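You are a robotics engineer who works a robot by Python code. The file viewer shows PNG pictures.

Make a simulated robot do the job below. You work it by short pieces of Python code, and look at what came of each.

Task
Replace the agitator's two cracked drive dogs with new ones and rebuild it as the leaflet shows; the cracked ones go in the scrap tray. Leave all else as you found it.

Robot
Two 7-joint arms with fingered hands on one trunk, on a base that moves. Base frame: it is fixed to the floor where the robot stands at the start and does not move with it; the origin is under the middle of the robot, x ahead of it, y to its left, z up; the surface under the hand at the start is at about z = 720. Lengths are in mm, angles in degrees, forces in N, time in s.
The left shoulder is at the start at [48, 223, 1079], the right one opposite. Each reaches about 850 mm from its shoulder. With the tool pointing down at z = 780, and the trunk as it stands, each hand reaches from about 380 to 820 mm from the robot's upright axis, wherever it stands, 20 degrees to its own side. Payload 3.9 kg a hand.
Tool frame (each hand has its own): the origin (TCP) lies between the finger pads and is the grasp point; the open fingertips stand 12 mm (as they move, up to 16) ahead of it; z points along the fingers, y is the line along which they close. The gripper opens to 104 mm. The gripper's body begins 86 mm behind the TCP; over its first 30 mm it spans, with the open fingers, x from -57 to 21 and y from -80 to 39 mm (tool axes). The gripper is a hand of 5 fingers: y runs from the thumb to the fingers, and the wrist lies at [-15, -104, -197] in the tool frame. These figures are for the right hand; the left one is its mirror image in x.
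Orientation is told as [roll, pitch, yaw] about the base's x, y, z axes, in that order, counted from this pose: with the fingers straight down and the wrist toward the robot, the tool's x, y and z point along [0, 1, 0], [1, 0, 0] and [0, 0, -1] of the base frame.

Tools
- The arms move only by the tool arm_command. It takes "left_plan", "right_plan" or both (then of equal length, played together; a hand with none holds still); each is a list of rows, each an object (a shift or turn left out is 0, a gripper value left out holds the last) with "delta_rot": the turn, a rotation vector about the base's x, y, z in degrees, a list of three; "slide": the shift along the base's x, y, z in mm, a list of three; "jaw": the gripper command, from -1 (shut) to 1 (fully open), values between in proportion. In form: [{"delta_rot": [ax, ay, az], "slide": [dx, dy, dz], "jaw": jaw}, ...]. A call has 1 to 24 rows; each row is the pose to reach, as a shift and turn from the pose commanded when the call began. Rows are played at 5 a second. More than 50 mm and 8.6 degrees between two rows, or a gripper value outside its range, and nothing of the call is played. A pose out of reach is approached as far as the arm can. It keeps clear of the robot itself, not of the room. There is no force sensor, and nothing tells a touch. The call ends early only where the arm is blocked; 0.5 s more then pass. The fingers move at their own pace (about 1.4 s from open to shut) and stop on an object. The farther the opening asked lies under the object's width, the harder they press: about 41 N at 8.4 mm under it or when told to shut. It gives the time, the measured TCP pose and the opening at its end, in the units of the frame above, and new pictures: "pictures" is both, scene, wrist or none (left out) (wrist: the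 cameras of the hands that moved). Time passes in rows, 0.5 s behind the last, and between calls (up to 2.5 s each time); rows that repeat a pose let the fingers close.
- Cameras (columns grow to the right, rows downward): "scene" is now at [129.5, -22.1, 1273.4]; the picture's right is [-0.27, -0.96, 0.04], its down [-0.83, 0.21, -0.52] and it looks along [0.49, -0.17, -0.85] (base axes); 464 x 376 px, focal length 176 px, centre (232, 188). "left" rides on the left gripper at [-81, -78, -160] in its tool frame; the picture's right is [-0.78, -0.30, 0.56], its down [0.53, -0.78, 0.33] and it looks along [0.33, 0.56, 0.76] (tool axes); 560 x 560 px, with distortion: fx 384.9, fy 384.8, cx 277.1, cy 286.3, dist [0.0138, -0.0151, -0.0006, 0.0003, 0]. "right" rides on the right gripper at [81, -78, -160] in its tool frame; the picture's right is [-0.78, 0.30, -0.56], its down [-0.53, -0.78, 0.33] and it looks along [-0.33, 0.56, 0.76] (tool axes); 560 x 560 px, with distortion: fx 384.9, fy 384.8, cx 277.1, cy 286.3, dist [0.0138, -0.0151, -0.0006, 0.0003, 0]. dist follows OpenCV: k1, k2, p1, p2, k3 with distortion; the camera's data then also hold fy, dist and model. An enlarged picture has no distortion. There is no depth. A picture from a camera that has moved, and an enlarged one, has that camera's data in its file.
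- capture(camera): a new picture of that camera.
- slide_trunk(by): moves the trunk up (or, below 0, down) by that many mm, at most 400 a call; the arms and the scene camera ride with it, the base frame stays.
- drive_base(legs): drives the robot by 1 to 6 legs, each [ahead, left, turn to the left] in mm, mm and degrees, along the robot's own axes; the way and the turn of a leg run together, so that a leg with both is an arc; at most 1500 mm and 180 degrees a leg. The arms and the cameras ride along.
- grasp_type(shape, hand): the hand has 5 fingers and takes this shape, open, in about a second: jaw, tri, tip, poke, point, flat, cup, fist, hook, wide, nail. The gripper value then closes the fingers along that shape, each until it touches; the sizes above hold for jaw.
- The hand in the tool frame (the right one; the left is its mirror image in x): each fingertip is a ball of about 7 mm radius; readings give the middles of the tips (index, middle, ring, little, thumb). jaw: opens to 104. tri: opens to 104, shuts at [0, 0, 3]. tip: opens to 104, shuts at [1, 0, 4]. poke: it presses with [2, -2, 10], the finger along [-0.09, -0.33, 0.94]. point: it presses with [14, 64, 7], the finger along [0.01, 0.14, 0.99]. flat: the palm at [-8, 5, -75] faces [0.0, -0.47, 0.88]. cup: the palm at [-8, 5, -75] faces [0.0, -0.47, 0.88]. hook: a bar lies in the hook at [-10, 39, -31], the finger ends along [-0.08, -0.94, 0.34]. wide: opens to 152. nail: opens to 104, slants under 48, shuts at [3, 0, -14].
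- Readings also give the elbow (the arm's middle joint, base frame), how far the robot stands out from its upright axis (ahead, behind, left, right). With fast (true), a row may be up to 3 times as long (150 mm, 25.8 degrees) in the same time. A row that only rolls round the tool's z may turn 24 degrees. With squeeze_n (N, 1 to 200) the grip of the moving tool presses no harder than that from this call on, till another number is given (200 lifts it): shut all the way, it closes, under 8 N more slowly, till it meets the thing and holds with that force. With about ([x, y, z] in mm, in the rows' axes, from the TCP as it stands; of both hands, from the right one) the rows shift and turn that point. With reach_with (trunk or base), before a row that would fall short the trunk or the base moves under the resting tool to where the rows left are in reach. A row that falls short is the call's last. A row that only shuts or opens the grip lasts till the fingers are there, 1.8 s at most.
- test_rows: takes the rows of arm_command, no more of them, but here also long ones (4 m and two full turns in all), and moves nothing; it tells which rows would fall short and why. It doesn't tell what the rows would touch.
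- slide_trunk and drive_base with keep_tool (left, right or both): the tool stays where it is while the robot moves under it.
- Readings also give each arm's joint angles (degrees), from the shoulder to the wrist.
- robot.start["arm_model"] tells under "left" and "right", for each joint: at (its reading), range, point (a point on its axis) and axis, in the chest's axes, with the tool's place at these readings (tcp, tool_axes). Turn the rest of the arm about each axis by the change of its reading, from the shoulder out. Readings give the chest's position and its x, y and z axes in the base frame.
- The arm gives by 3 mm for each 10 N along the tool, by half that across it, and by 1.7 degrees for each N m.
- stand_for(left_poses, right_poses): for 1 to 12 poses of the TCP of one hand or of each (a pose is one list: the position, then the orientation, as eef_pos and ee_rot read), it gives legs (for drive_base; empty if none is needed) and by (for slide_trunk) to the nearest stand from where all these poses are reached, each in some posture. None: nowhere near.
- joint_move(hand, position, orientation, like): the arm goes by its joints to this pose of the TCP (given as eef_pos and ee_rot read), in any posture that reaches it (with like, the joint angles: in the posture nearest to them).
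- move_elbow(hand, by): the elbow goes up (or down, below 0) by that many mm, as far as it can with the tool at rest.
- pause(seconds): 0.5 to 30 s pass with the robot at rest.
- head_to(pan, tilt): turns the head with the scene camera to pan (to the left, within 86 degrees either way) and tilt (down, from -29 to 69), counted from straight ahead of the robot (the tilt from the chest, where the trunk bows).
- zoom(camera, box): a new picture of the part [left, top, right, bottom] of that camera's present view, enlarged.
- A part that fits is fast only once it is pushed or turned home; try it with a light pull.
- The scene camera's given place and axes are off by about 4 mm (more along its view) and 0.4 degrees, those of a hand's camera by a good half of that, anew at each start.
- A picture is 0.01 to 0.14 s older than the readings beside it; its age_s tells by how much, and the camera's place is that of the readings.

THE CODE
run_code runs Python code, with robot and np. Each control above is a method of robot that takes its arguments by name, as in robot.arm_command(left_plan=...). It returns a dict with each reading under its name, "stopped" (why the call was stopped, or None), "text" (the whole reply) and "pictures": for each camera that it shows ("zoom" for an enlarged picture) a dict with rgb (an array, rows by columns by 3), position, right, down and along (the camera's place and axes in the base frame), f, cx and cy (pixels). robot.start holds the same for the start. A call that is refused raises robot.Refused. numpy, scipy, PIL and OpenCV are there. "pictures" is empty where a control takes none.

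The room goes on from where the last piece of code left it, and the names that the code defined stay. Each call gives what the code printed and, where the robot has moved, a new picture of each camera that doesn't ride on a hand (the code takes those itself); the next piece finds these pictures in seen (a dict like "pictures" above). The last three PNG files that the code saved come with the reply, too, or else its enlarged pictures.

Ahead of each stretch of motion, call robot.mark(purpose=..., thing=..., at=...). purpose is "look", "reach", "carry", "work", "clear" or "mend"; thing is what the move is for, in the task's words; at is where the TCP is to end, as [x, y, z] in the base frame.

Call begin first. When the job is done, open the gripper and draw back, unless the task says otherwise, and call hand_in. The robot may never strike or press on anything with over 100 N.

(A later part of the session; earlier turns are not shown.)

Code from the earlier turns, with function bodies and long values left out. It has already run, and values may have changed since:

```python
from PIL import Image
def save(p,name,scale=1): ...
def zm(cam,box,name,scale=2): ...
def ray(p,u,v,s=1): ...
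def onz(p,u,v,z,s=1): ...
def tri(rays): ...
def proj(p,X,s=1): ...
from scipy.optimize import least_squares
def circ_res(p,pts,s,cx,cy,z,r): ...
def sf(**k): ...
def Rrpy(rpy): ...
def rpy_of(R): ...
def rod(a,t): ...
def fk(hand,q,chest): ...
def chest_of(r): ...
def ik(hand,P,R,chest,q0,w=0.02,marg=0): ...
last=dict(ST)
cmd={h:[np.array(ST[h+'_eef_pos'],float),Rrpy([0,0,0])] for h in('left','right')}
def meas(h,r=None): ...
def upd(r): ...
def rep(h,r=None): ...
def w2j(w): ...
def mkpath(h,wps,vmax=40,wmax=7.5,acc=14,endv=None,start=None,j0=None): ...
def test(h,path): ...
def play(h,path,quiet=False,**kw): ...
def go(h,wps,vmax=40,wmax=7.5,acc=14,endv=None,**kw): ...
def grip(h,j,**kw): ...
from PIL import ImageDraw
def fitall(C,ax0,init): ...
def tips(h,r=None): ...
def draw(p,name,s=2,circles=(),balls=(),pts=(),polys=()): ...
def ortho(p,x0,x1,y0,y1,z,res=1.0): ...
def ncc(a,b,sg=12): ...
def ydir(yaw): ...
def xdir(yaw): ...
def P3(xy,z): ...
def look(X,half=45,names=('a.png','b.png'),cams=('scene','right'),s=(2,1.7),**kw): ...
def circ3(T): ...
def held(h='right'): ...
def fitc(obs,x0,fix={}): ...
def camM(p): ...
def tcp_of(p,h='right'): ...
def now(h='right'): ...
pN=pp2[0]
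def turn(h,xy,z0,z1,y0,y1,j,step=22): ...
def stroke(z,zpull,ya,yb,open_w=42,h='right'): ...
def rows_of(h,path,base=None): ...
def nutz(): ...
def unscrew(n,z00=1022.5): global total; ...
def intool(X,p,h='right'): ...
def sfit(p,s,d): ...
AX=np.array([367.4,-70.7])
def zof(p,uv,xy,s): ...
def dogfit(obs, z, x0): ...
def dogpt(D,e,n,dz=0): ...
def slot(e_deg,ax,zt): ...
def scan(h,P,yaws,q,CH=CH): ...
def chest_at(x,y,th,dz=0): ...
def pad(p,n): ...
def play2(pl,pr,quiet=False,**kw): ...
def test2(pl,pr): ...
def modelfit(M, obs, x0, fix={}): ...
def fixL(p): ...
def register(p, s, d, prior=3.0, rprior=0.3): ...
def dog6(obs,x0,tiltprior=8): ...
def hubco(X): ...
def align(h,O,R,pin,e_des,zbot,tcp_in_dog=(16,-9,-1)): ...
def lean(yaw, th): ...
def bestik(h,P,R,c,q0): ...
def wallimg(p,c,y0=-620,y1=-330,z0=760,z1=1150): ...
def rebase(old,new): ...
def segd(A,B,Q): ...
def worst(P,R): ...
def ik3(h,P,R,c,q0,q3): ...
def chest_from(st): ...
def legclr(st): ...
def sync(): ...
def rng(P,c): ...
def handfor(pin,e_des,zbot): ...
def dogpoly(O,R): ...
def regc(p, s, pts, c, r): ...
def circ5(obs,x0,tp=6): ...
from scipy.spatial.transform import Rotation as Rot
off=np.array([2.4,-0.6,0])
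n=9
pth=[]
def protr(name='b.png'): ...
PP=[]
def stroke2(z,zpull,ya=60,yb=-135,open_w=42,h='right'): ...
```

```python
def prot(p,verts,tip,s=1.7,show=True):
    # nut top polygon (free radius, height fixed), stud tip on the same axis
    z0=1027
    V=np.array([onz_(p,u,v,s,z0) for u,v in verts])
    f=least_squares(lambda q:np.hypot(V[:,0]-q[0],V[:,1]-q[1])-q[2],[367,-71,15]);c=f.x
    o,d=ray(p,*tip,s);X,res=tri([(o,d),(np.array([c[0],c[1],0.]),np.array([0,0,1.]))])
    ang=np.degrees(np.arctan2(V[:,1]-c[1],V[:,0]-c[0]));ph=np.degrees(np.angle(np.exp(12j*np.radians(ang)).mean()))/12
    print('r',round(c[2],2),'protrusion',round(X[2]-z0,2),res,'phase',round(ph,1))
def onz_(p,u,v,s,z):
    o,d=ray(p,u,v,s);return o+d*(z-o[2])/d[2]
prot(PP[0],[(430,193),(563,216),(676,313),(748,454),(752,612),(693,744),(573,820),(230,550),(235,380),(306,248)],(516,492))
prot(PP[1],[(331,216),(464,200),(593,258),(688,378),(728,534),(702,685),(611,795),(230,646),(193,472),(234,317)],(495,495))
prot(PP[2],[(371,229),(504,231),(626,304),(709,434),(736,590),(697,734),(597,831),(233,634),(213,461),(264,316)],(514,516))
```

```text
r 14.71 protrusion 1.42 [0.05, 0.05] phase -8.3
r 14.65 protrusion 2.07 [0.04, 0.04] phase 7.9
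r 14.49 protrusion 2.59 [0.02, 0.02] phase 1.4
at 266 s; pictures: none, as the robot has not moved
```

```python
robot.mark(purpose='work',thing='brass nut: screw it down',at=[367.4,-70.7,1022.5])
PP=[]
for k in range(3):
    play('right',stroke2(1024.7-0.62*k,-1.0),squeeze_n=20)
    PP.append(protr('s%d.png'%k))
```

```text
right t 272.7 stop None pos [ 366.2  -69.2 1023.3] rot [0.4, -0.3, -134.9] err [-1.2  1.5 -0.4] w 20.4 q [141.6, 7.2, -121.5, 92.4, -31.4, 106.1, 20.3]
right t 279.3 stop None pos [ 368.2  -69.8 1023.3] rot [0.2, -0.2, -135.3] err [0.8 0.9 0.2] w 18.8 q [141.8, 7.3, -121.9, 92.3, -30.9, 105.9, 20.3]
right t 286.1 stop None pos [ 367.2  -69.7 1022.8] rot [0.5, -0.5, -135.2] err [-0.2  1.   0.3] w 19.9 q [142.2, 6.9, -122.5, 92.6, -30.8, 105.5, 19.8]
at 286 s; pictures: scene, s0.png, s1.png, s2.png
```

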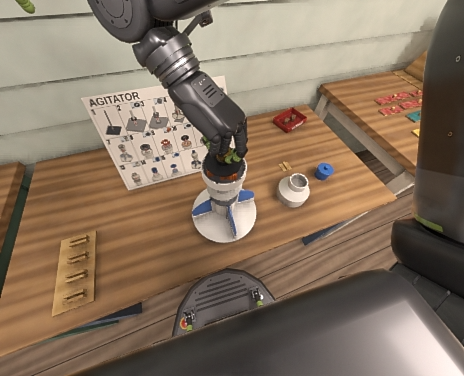

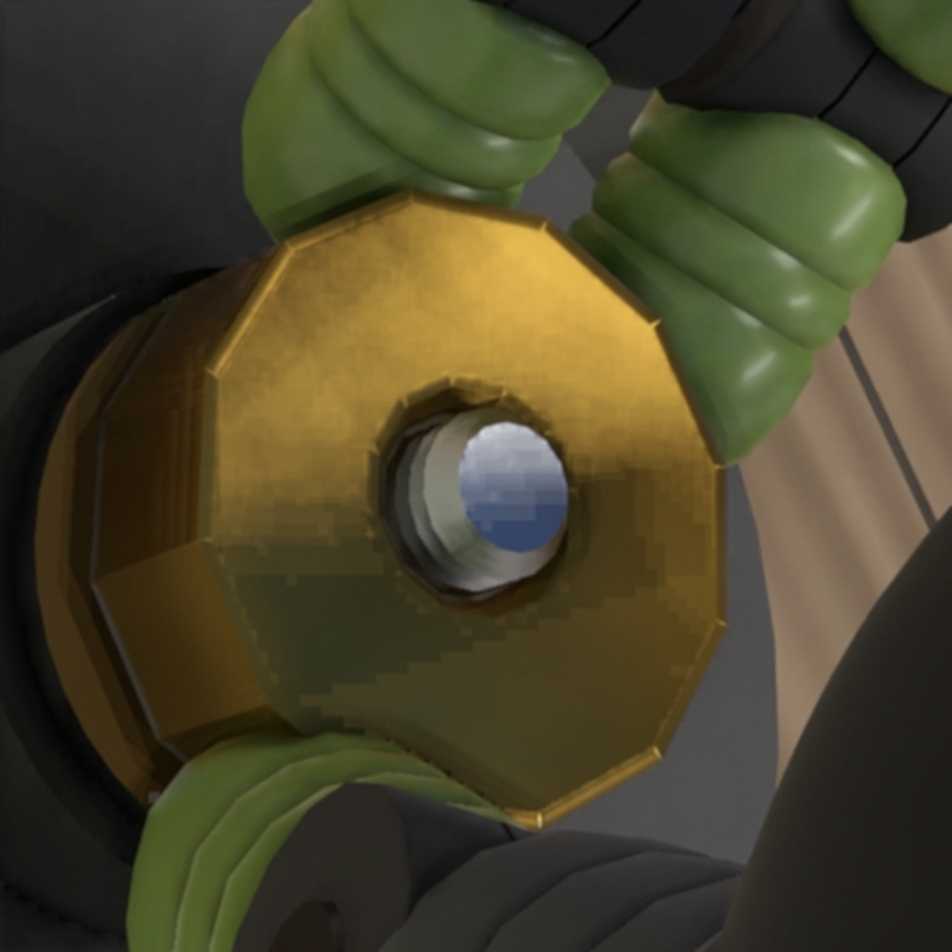

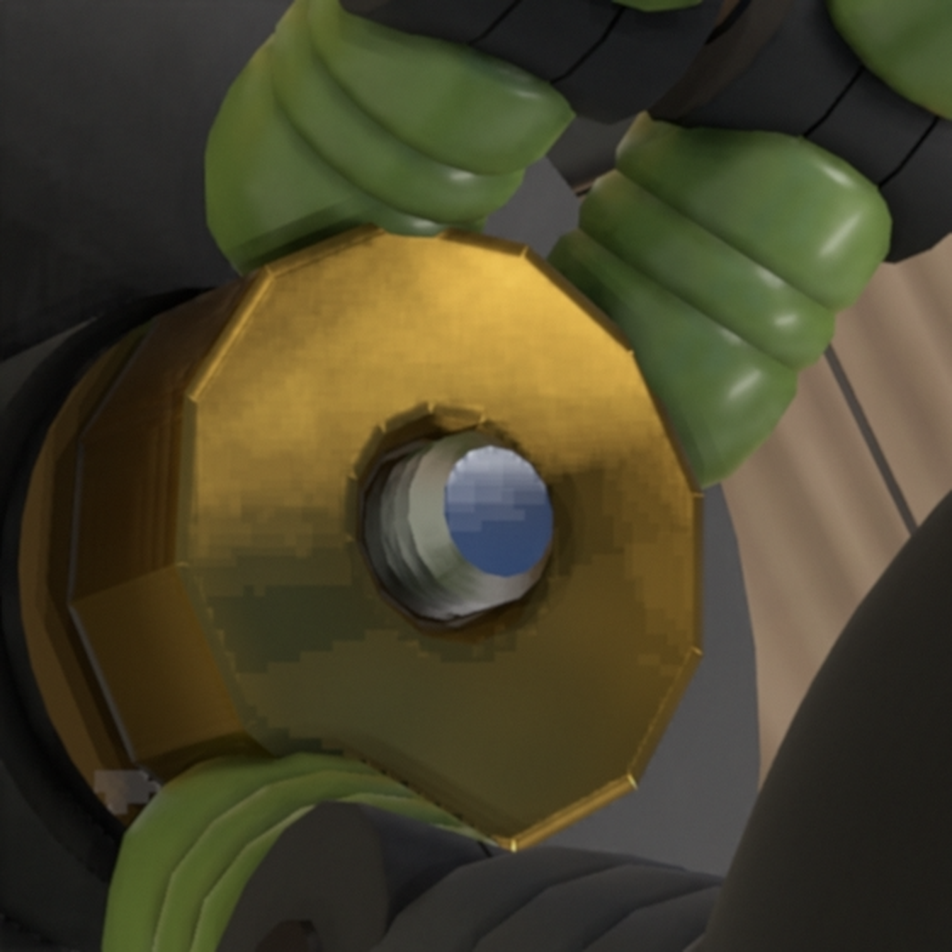

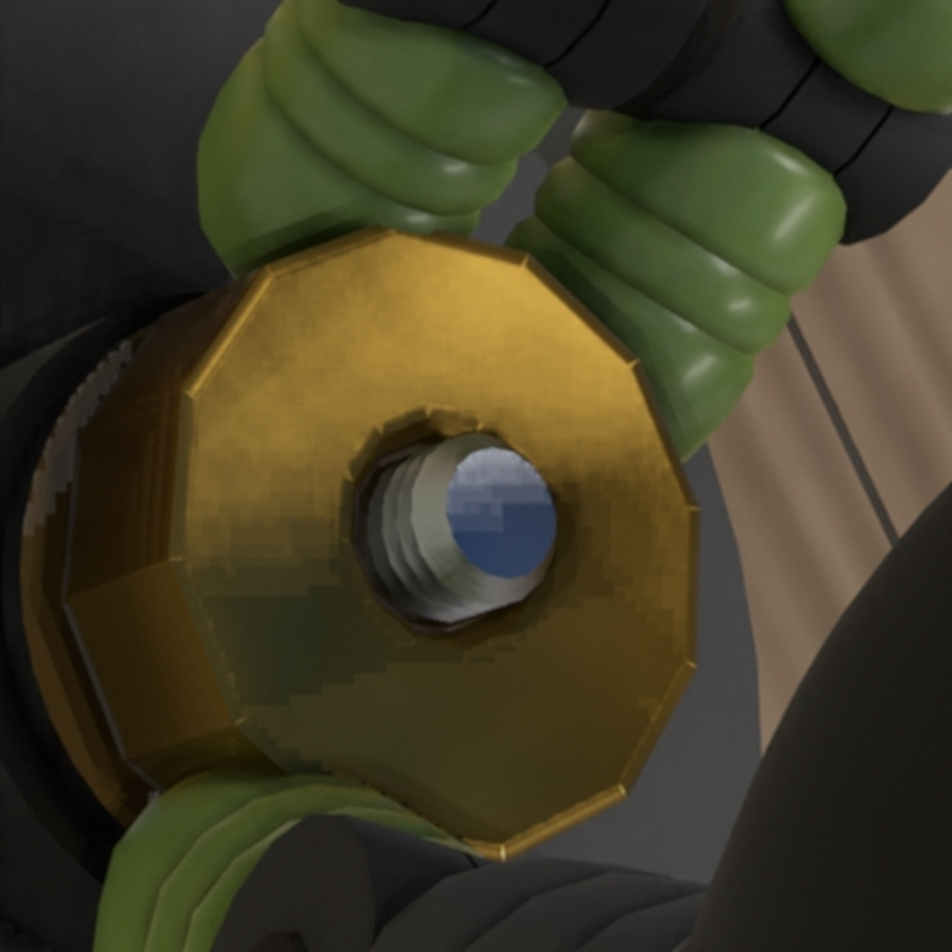

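```python
prot(PP[0],[(412,196),(545,226),(657,322),(722,466),(722,624),(657,752),(538,825),(208,541),(213,374),(288,244)],(513,486))
prot(PP[1],[(526,250),(631,351),(700,494),(698,652),(631,780),(513,848),(182,566),(193,399),(269,270)],(499,511))
prot(PP[2],[(392,231),(527,261),(635,363),(695,510),(692,664),(622,790),(502,854),(242,722),(178,560),(189,393),(268,272)],(501,512))
ag=look([367.3,-71.2,900],190,cams=('scene',),names=('a.png',),s=(2,))
```

```text
r 14.57 protrusion 3.22 [0.04, 0.04] phase -10.0
r 14.46 protrusion 3.91 [0.0, 0.0] phase -11.1
r 14.41 protrusion 4.45 [0.03, 0.03] phase -12.4
at 286 s; pictures: a.png
```

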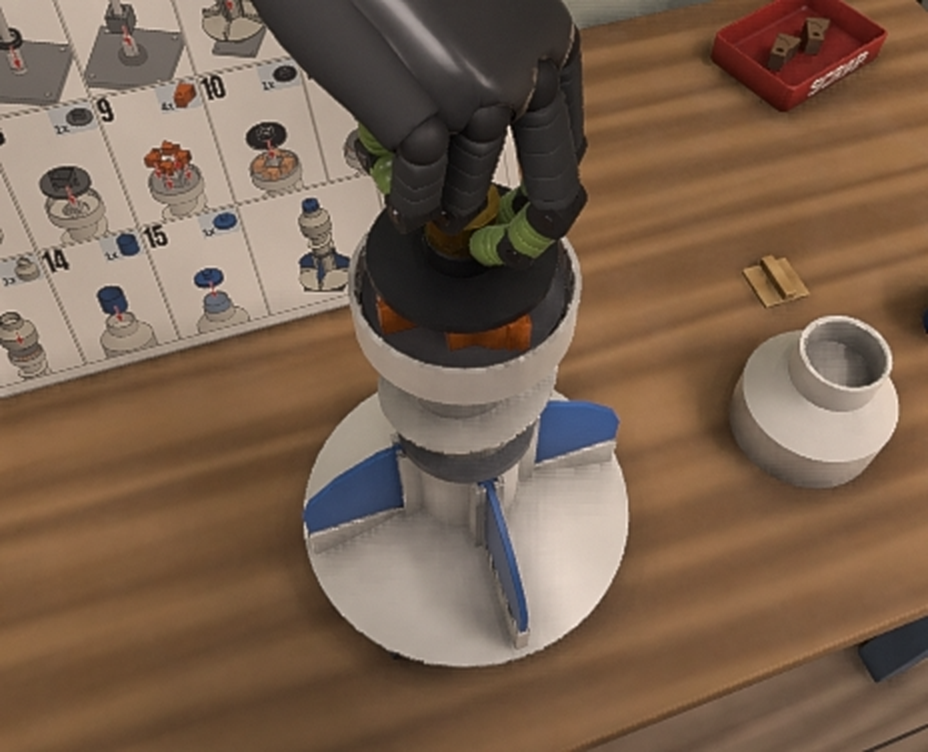

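```python
robot.mark(purpose='work',thing='brass nut: turn it home',at=[367.4,-70.7,1022.5])
ag0=ag[0]
play('right',stroke2(1023.2,-0.6,60,-90),squeeze_n=20)
PP=[protr('s0.png')]
ag=look([367.3,-71.2,900],190,cams=('scene',),names=('a.png',),s=(2,))
```

```text
right t 292.3 stop None pos [ 368.8  -69.5 1022.7] rot [0.0, -0.1, -90.5] err [1.4 1.2 0.1] w 18.8 q [144.3, 7.7, -114.0, 104.5, -51.8, 105.2, -9.9]
at 292 s; pictures: scene, s0.png, a.png
```

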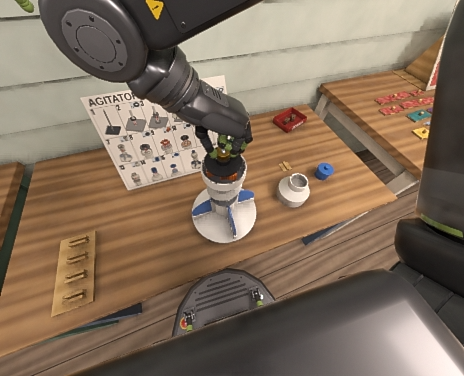

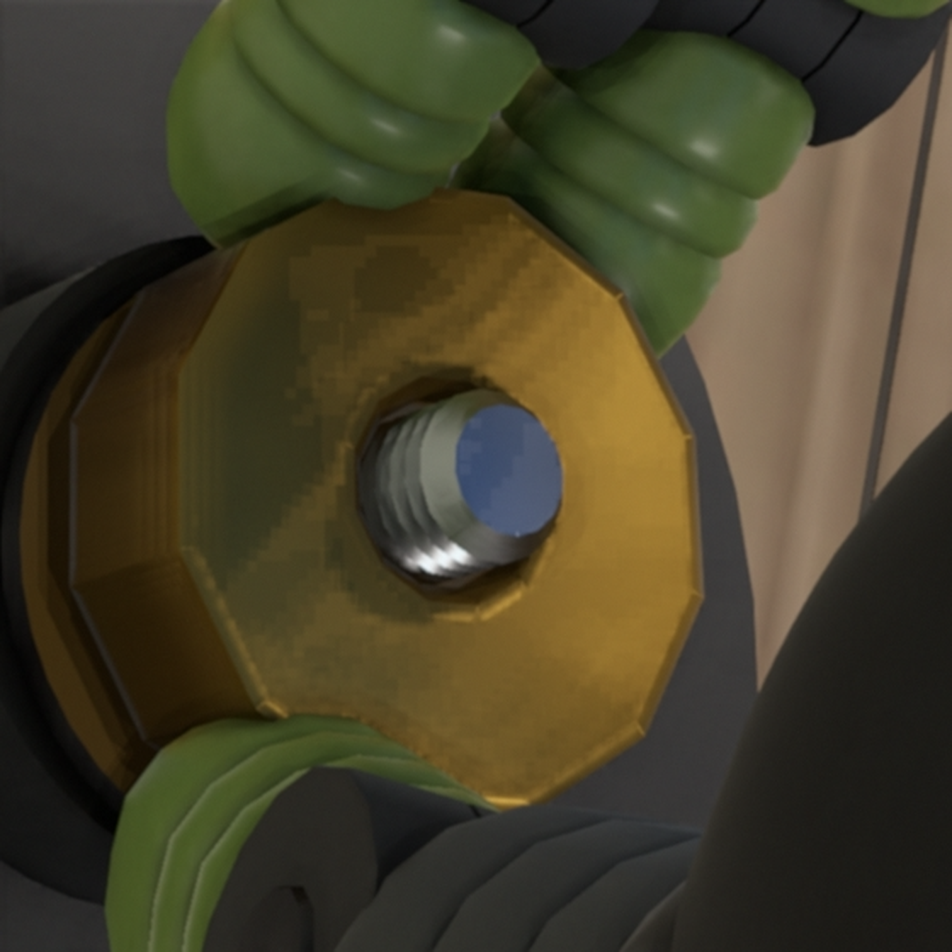

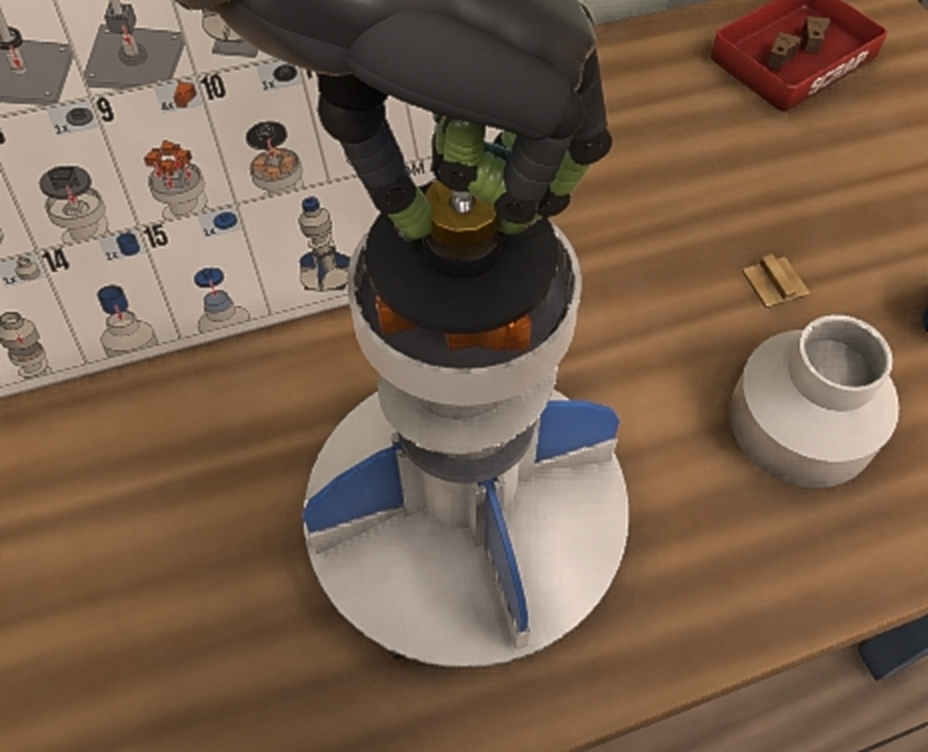

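```python
prot(PP[0],[(508,201),(621,296),(690,437),(700,596),(641,733),(522,803),(268,709),(186,548),(181,372),(243,244)],(509,470))
print(last['right_fingertips'],last['right_gripper_width'])
```

```text
r 14.59 protrusion 4.83 [0.1, 0.1] phase 7.5
[[9.4, 14.9, 4.0], [-7.5, 17.6, 5.0], [-25.1, -4.7, -65.2], [-37.1, -4.2, -71.8], [-2.5, -18.6, 3.0]] 18.8
at 292 s; pictures: none, as the robot has not moved
```

```python
robot.mark(purpose='work',thing='brass nut: turn it home',at=[367.4,-70.7,1022.5])
play('right',turn('right',AX,1022.6,1022.5,-90,-130,-1,step=14),squeeze_n=20)
PP=[protr('s0.png')]
ag=look([367.3,-71.2,900],190,cams=('scene',),names=('a.png',),s=(2,))
print(last['right_fingertips'],last['right_gripper_width'])
```

```text
right t 293.4 stop None pos [ 368.   -70.8 1022.1] rot [0.3, -0.2, -129.9] err [ 0.6 -0.1 -0.4] w 18.3 q [142.7, 6.4, -122.2, 93.5, -33.0, 105.5, 15.6]
[[9.4, 14.9, 4.0], [-9.0, 17.9, 5.5], [-25.1, -4.7, -65.2], [-37.1, -4.2, -71.8], [-3.1, -18.5, 2.7]] 18.3
at 293 s; pictures: scene, s0.png, a.png
```

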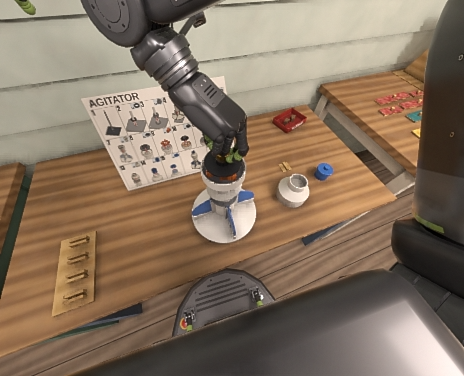

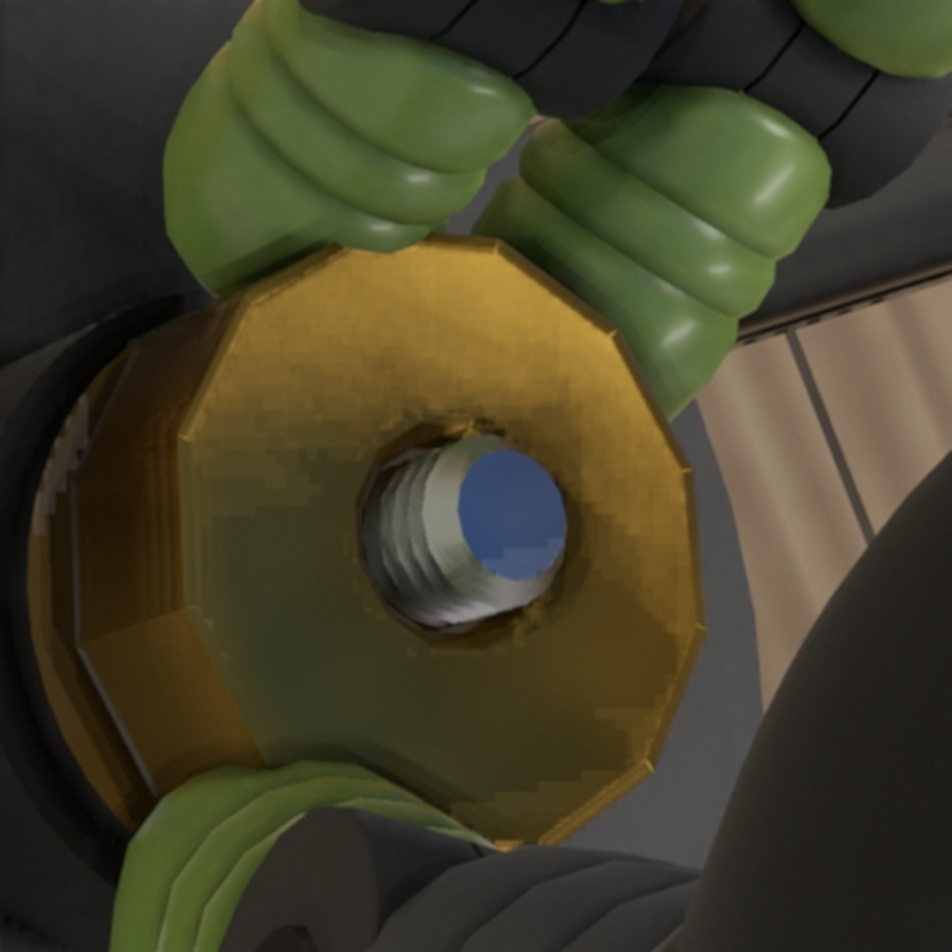

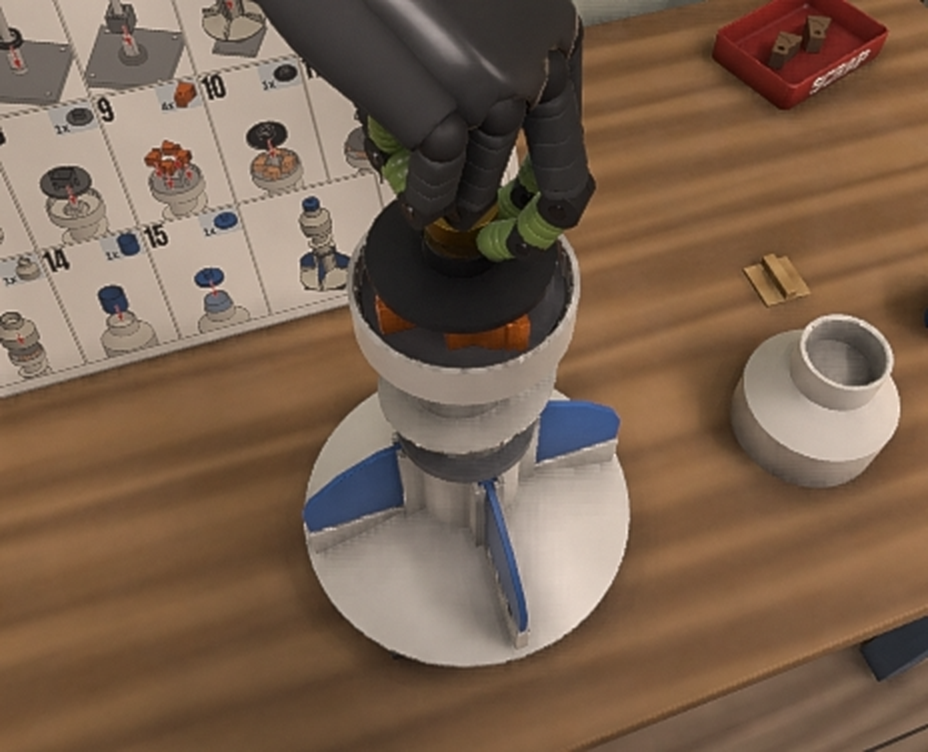

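```python
prot(PP[0],[(498,243),(614,334),(686,469),(701,628),(649,767),(190,608),(184,437),(246,300)],(512,514))
print({k:last[k] for k in last if 'allow' in k})
sc=look([367.3,-71.2,1015],25,cams=('scene',),names=('a.png',),s=(2,))
```

```text
r 14.45 protrusion 5.0 [0.01, 0.01] phase 0.5
{"right joints allow a turn about the tool's z of": [160.0, -200.0], "left joints allow a turn about the tool's z of": [100.0, -120.0]}
at 293 s; pictures: a.png
```

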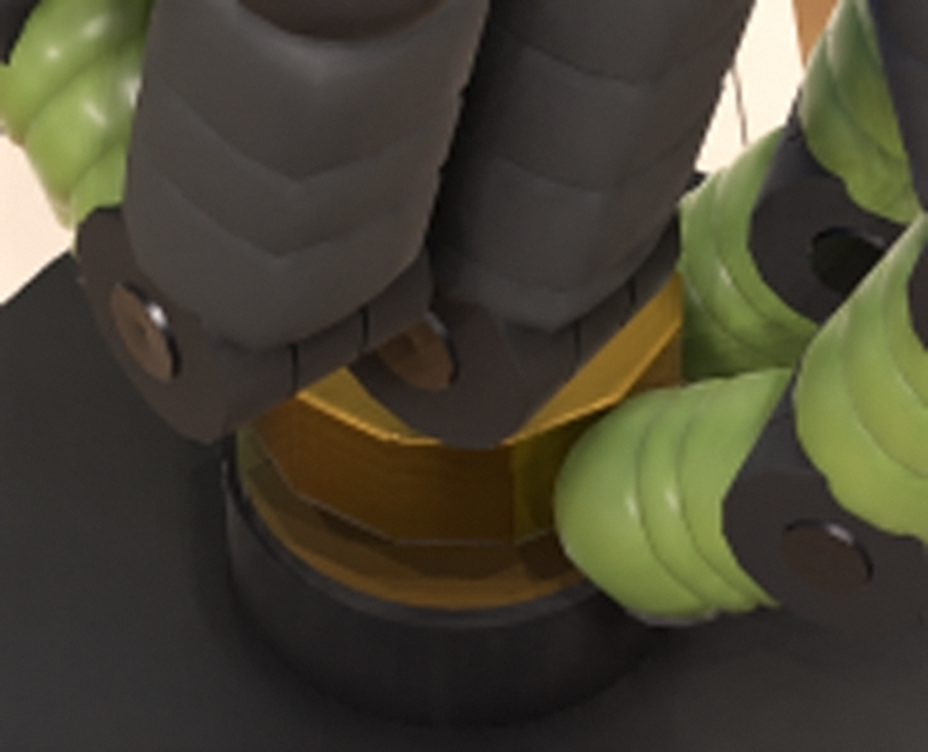

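```python
robot.mark(purpose='work',thing='brass nut: turn it home',at=[367.4,-70.7,1022.4])
pth=turn('right',AX,1022.5,1022.4,-130,-170,-1,step=14)
t=test('right',pth)['text']
if 'every row' in t:
    play('right',pth,squeeze_n=20)
    PP=[protr('s0.png')]
    ag=look([367.3,-71.2,900],190,cams=('scene',),names=('a.png',),s=(2,))
    print(last['right_fingertips'],last['right_gripper_width'])
```

```text
every row is in reach
right fingertips at the last pose, as now bent (base frame): [[355.0, -82.0, 1017.0], [348.0, -64.0, 1016.0], [368.0, -45.0, 1086.0], [366.0, -33.0, 1093.0], [386.0, -64.0, 1018.0]]
right t 294.5 stop None pos [ 367.8  -70.  1022.1] rot [0.1, -0.2, -170.0] err [ 0.4  0.7 -0.3] w 17.5 q [140.1, 13.6, -124.8, 90.4, -19.3, 98.9, 46.2]
[[9.9, 15.5, 4.0], [-9.0, 17.9, 5.5], [-25.1, -4.7, -65.2], [-37.1, -4.2, -71.8], [-3.8, -18.2, 1.8]] 17.5
at 295 s; pictures: scene, s0.png, a.png
```

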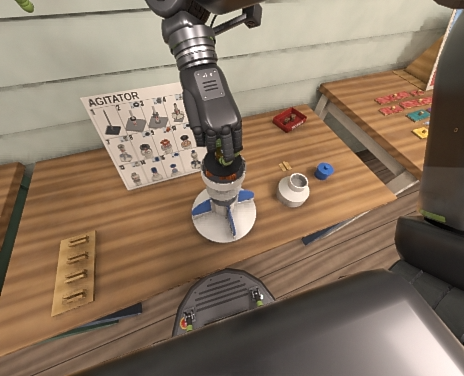

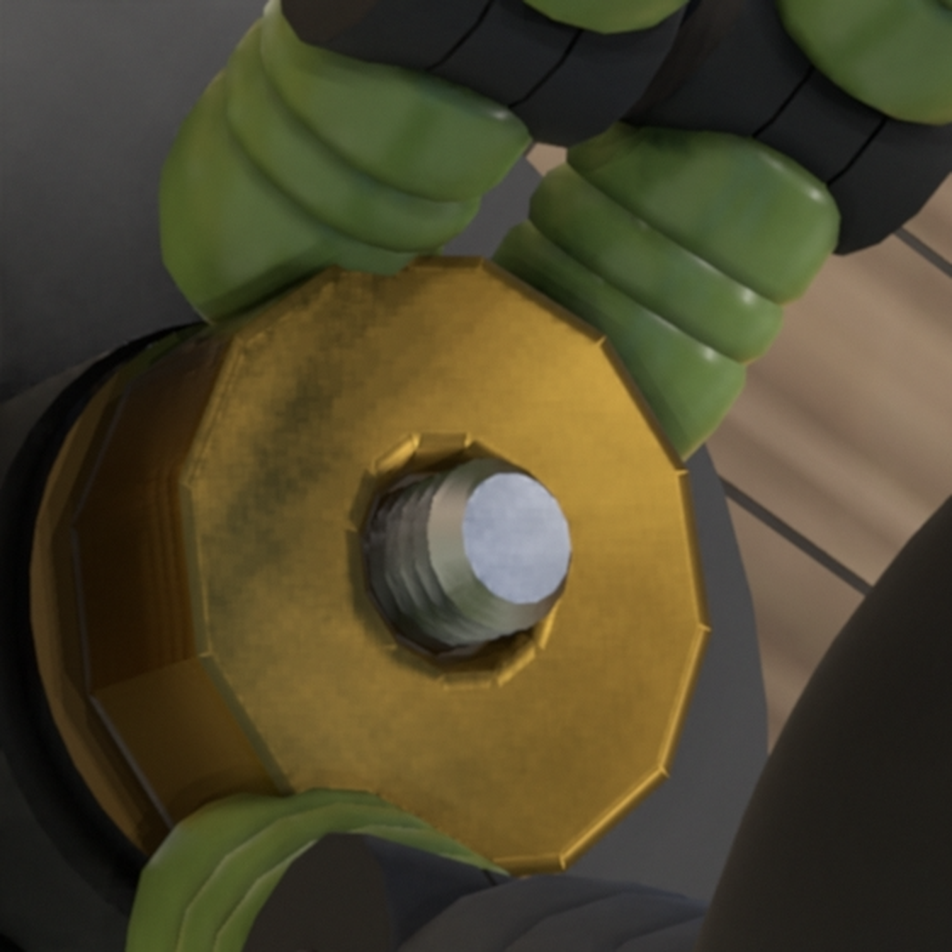

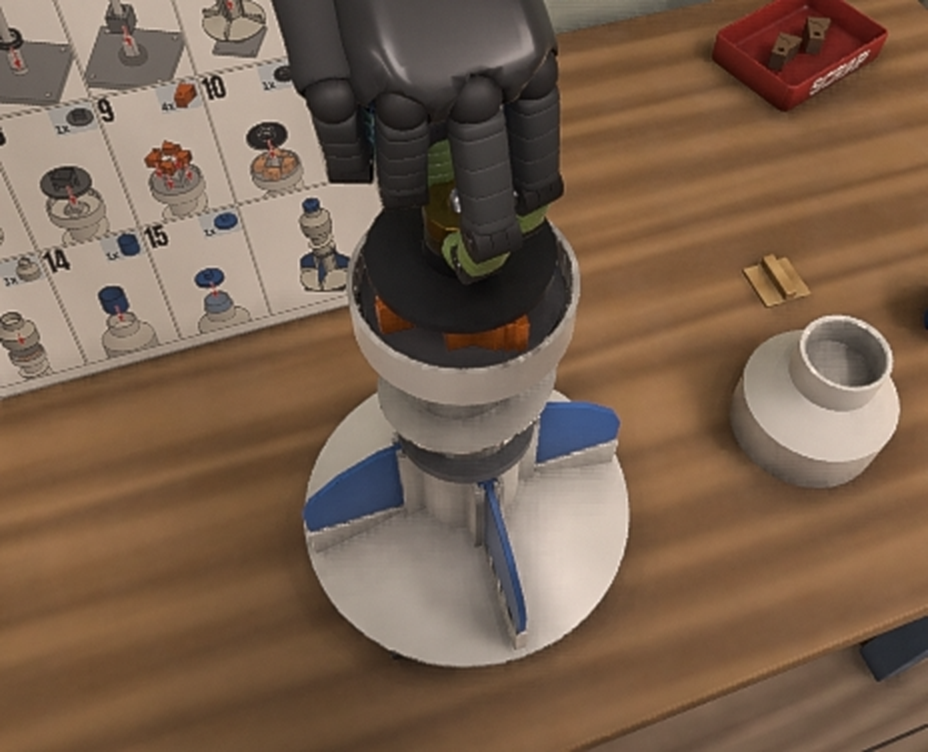

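```python
prot(PP[0],[(484,260),(602,341),(684,473),(706,628),(666,772),(561,866),(204,655),(187,485),(238,342)],(516,538))
A=np.array(Image.fromarray(ag0['rgb']).resize((928,752),Image.LANCZOS)).astype(float);B=np.array(Image.fromarray(ag[0]['rgb']).resize((928,752),Image.LANCZOS)).astype(float)
D=np.clip(np.abs(A-B*A[400:,:].mean()/B[400:,:].mean())*4,0,255).astype(np.uint8);Image.fromarray(D).save('d.png')
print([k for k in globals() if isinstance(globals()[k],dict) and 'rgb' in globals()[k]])
```

```text
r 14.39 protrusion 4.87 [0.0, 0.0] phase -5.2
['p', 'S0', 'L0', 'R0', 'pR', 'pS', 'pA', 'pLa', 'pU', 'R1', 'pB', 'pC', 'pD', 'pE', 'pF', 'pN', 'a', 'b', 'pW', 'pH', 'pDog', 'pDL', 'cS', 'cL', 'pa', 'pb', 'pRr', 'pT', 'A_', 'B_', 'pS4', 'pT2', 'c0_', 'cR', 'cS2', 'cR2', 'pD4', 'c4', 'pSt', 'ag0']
at 295 s; pictures: d.png
```

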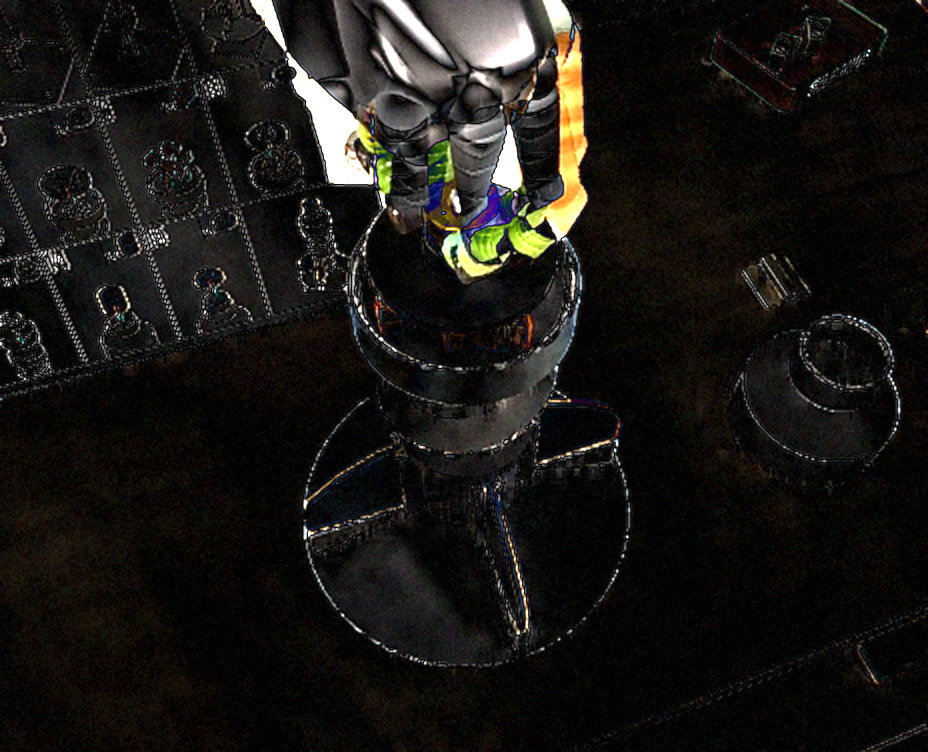

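```python
names=['S0','L0','R0','pR','pS','pA','pLa','pU','R1','pB','pC','pD','pE','pF','pN','pW','pH','pa','pb','pRr','pT']
W=Image.new('RGB',(7*200,3*200))
for i,k in enumerate(names):
    im=Image.fromarray(globals()[k]['rgb'].astype(np.uint8)).resize((200,200));d=ImageDraw.Draw(im);d.text((3,3),k,fill=(255,0,0));W.paste(im,((i%7)*200,(i//7)*200))
W.save('m.png')
```

```text
at 295 s; pictures: m.png
```

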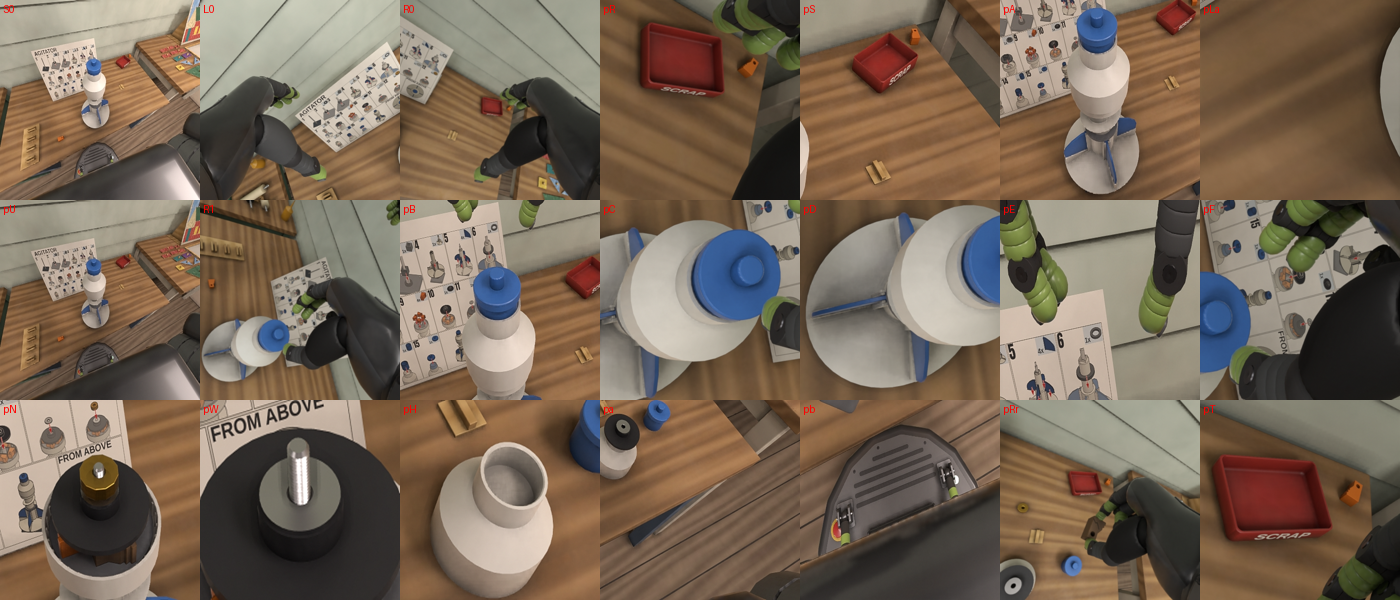

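```python
im=Image.fromarray(pN['rgb'].astype(np.uint8));print(im.size,pN['position'],pN['f'])
box=(170,80,290,220)
im.crop(box).resize((960,1120),Image.LANCZOS).save('n0.png')
```

```text
(464, 376) [ 125.7  -22.5 1279.5] 1057.9
at 295 s; pictures: n0.png
```

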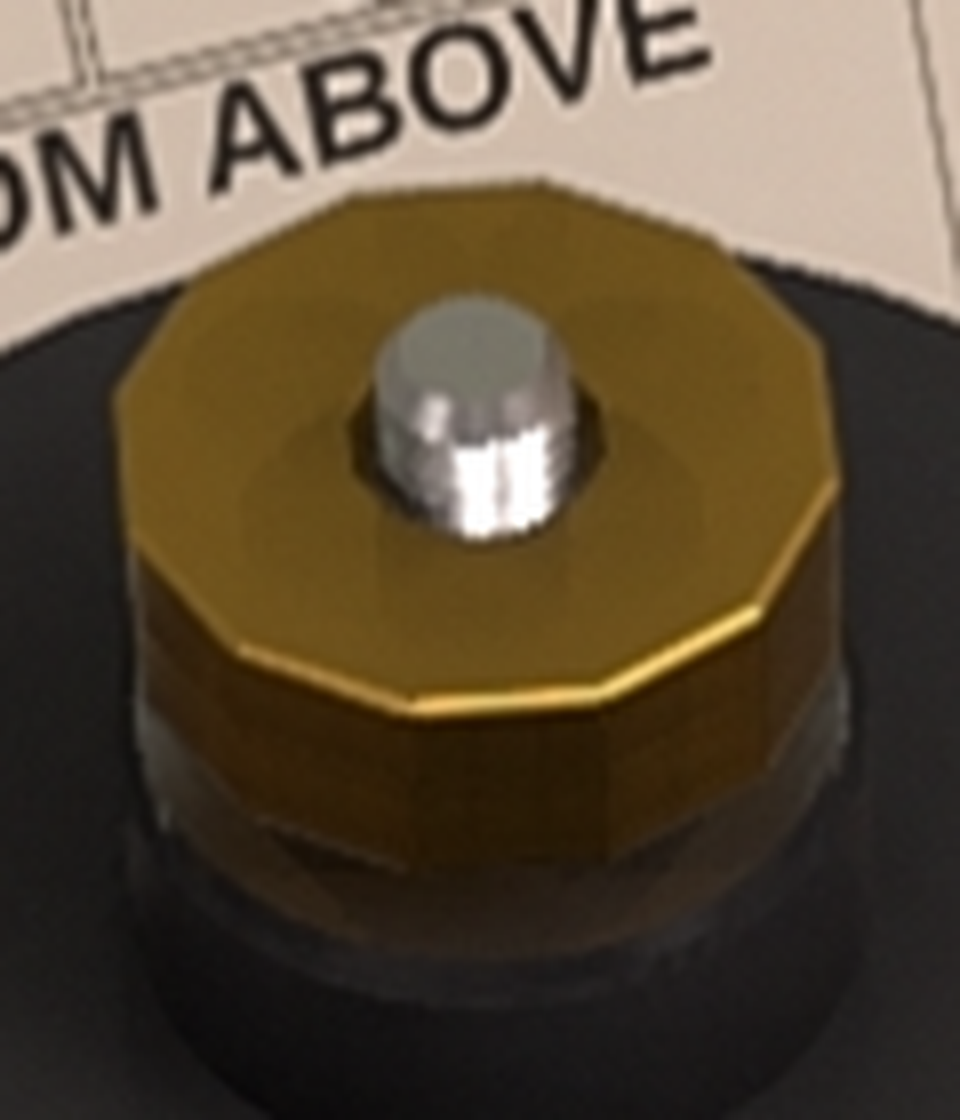

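```python
V=[(357,199),(540,185),(712,240),(818,349),(835,485),(757,610),(603,692),(412,707),(241,652),(134,540),(119,402),(199,279)]
prot(pN,[(u+170*8,v+80*8) for u,v in V],(474+170*8,345+80*8),s=8)
```

```text
r 14.6 protrusion 5.34 [0.02, 0.02] phase 6.9
at 295 s; pictures: none, as the robot has not moved
```

```python
robot.mark(purpose='work',thing='brass nut: fresh grip to turn it home',at=[367.4,-70.7,1023])
jo=w2j(42);P,R=cmd['right']
play('right',[(P.copy(),R,jo)]+turn('right',AX,1022.4,1023,-170,60,jo,step=23.5))
def nutpic(name='n1.png'):
    p=look([367.3,-71.2,1020],24,cams=('scene',),names=(name,),s=(2,))[0];return p
q1=nutpic()
```

```text
right t 298.3 stop None pos [ 367.8  -71.3 1021.4] rot [-0.1, -0.1, 59.8] err [ 0.4 -0.6 -1.6] w 41.2 q [123.2, 50.9, -89.6, 128.9, -78.7, 61.0, -156.1]
at 298 s; pictures: scene, n1.png
```

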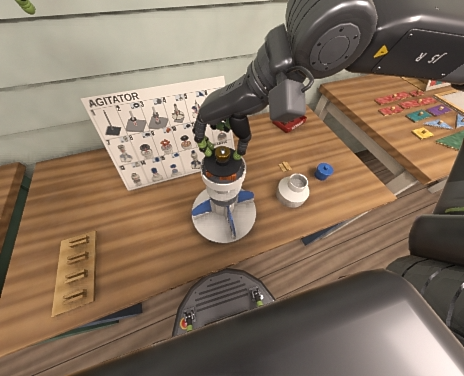

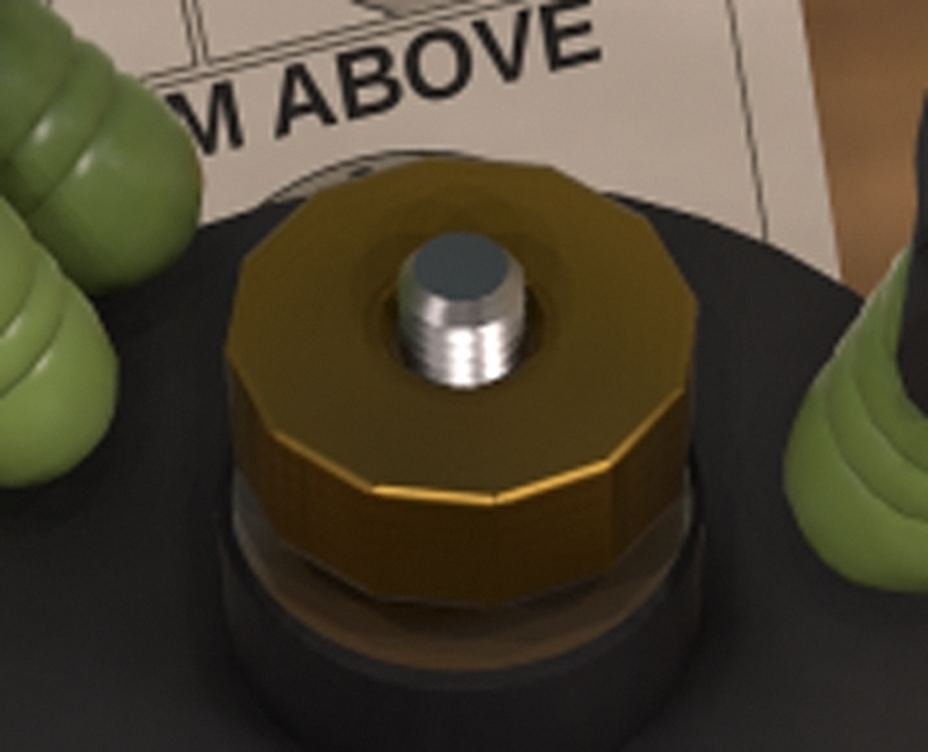

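```python
prot(q1,[(432,159),(552,170),(648,222),(696,305),(685,392),(611,465),(495,499),(373,490),(274,434),(228,350),(244,263),(319,193)],(461,266),s=2)
Image.fromarray(q1['rgb']).crop((150,90,310,230)).resize((1120,980),Image.BICUBIC).save('n2.png')
```

```text
r 14.68 protrusion 5.26 [0.04, 0.04] phase -4.6
at 298 s; pictures: n2.png
```

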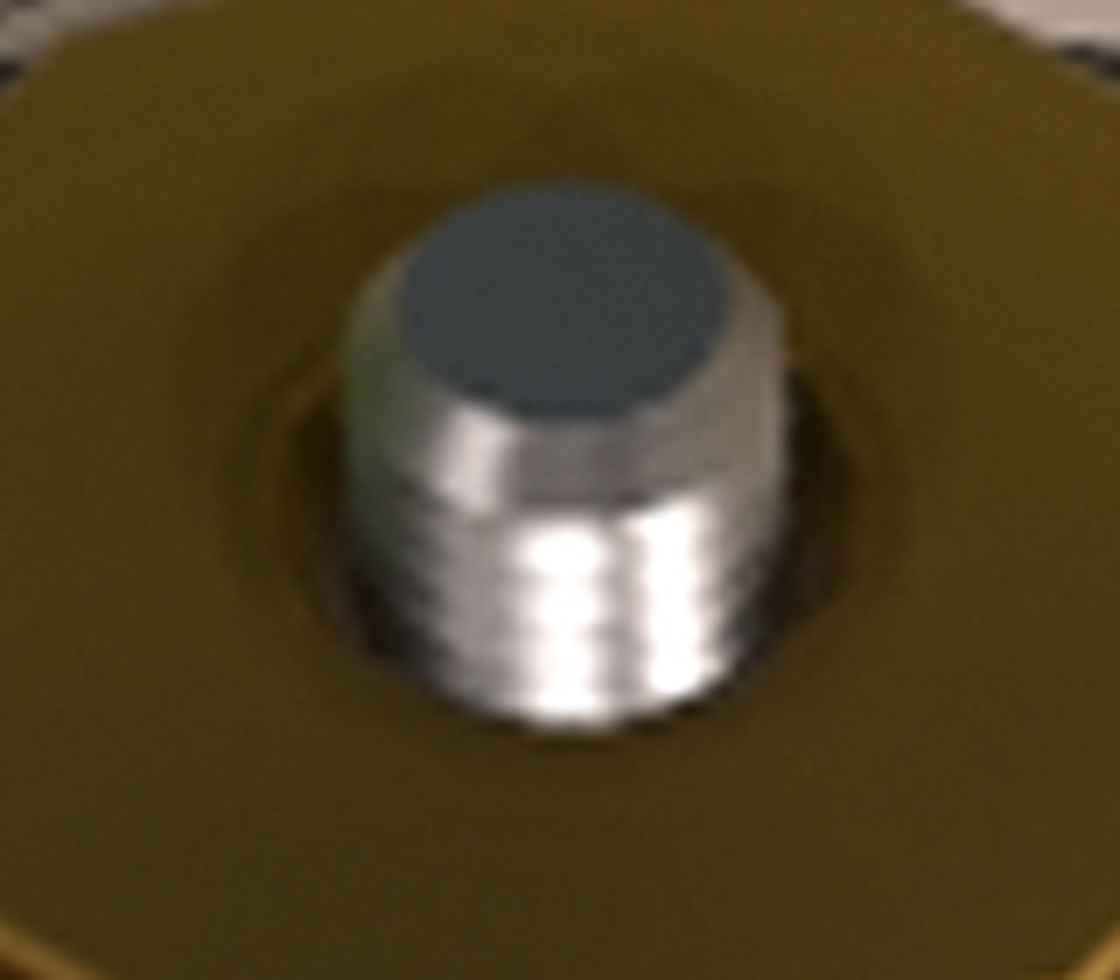

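```python
robot.mark(purpose='work',thing='brass nut: snug it',at=[367.4,-70.7,1023.5])
play('right',[(P3(AX,1023.8),Rrpy([0,0,60]),jo),(P3(AX,1023.8),Rrpy([0,0,60]),-1)]+[(P3(AX,1023.8),Rrpy([0,0,y]),-1) for y in (58,52,44,36)],squeeze_n=25)
q2=nutpic()
ag=look([367.3,-71.2,900],190,cams=('scene',),names=('a.png',),s=(2,))
print(last['right_fingertips'],last['right_gripper_width'])
```

```text
right t 301.1 stop None pos [ 367.4  -71.8 1021.3] rot [0.1, -0.4, 36.0] err [ 0.  -1.1 -2.5] w 16.6 q [128.6, 47.3, -92.2, 134.3, -91.2, 68.2, -121.8]
[[9.8, 15.4, 2.5], [-9.6, 14.5, 3.3], [-25.4, -6.4, -64.9], [-36.0, -5.7, -69.4], [-6.8, -16.8, 1.8]] 16.6
at 301 s; pictures: scene, n1.png, a.png
```

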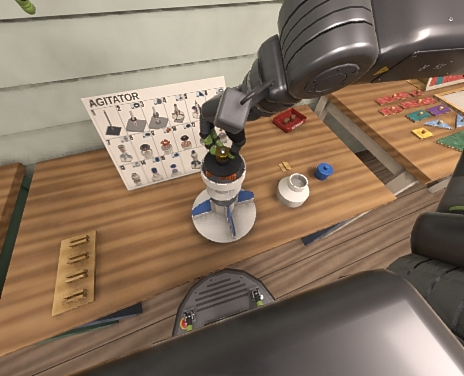

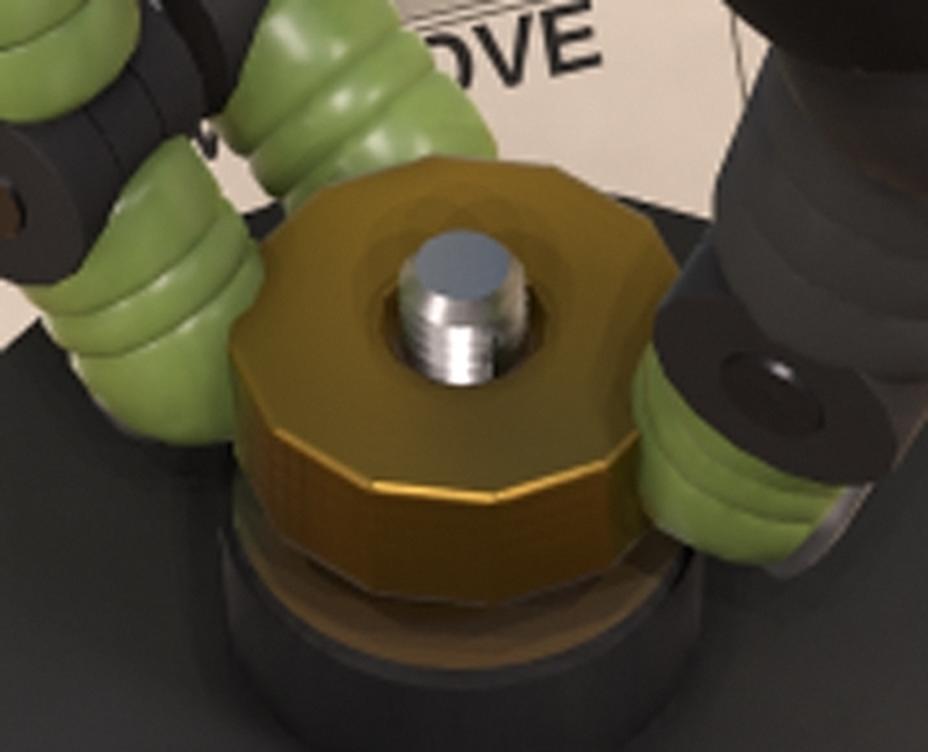

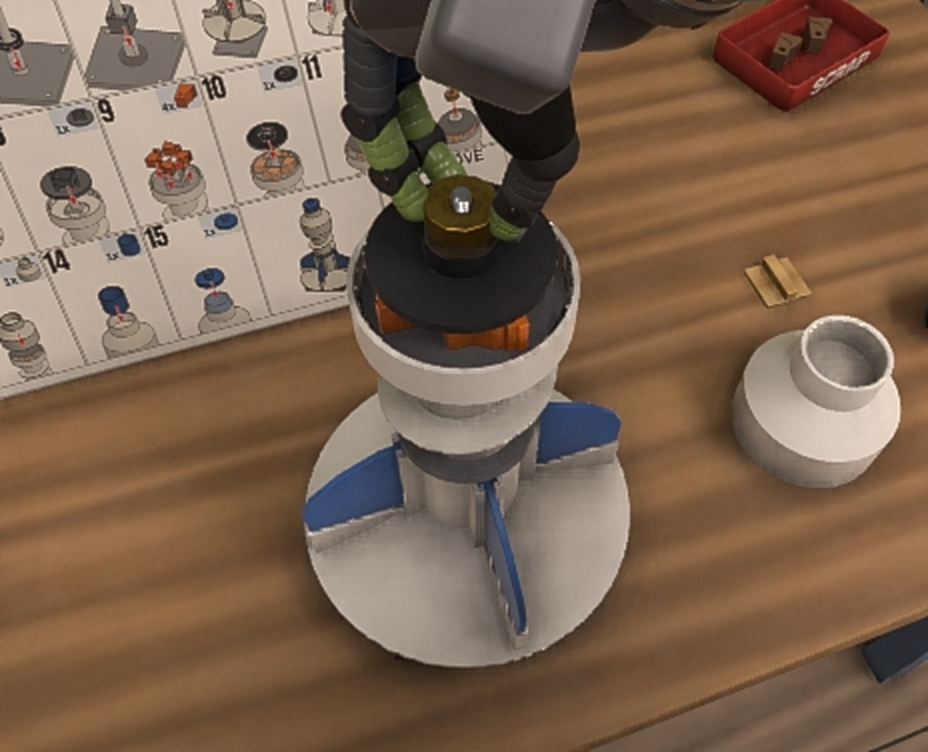

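```python
play('right',[(P3(AX,1023.8),Rrpy([0,0,y]),-1) for y in (30,23,16)],squeeze_n=30)
q3=nutpic();pp=protr('s0.png')
ag=look([367.3,-71.2,900],190,cams=('scene',),names=('a.png',),s=(2,))
print(last['right_fingertips'],last['right_gripper_width'])
```

```text
right t 302.2 stop None pos [ 368.9  -74.1 1021.9] rot [-0.3, -0.1, 16.1] err [ 1.5 -3.4 -1.9] w 14.5 q [134.0, 40.5, -94.9, 135.5, -93.8, 78.2, -96.7]
[[12.5, 16.9, 4.3], [-11.9, 9.1, 1.6], [-25.0, -4.2, -64.4], [-36.8, -5.7, -70.9], [-4.6, -15.0, 2.0]] 14.5
at 302 s; pictures: scene, n1.png, s0.png, a.png
```

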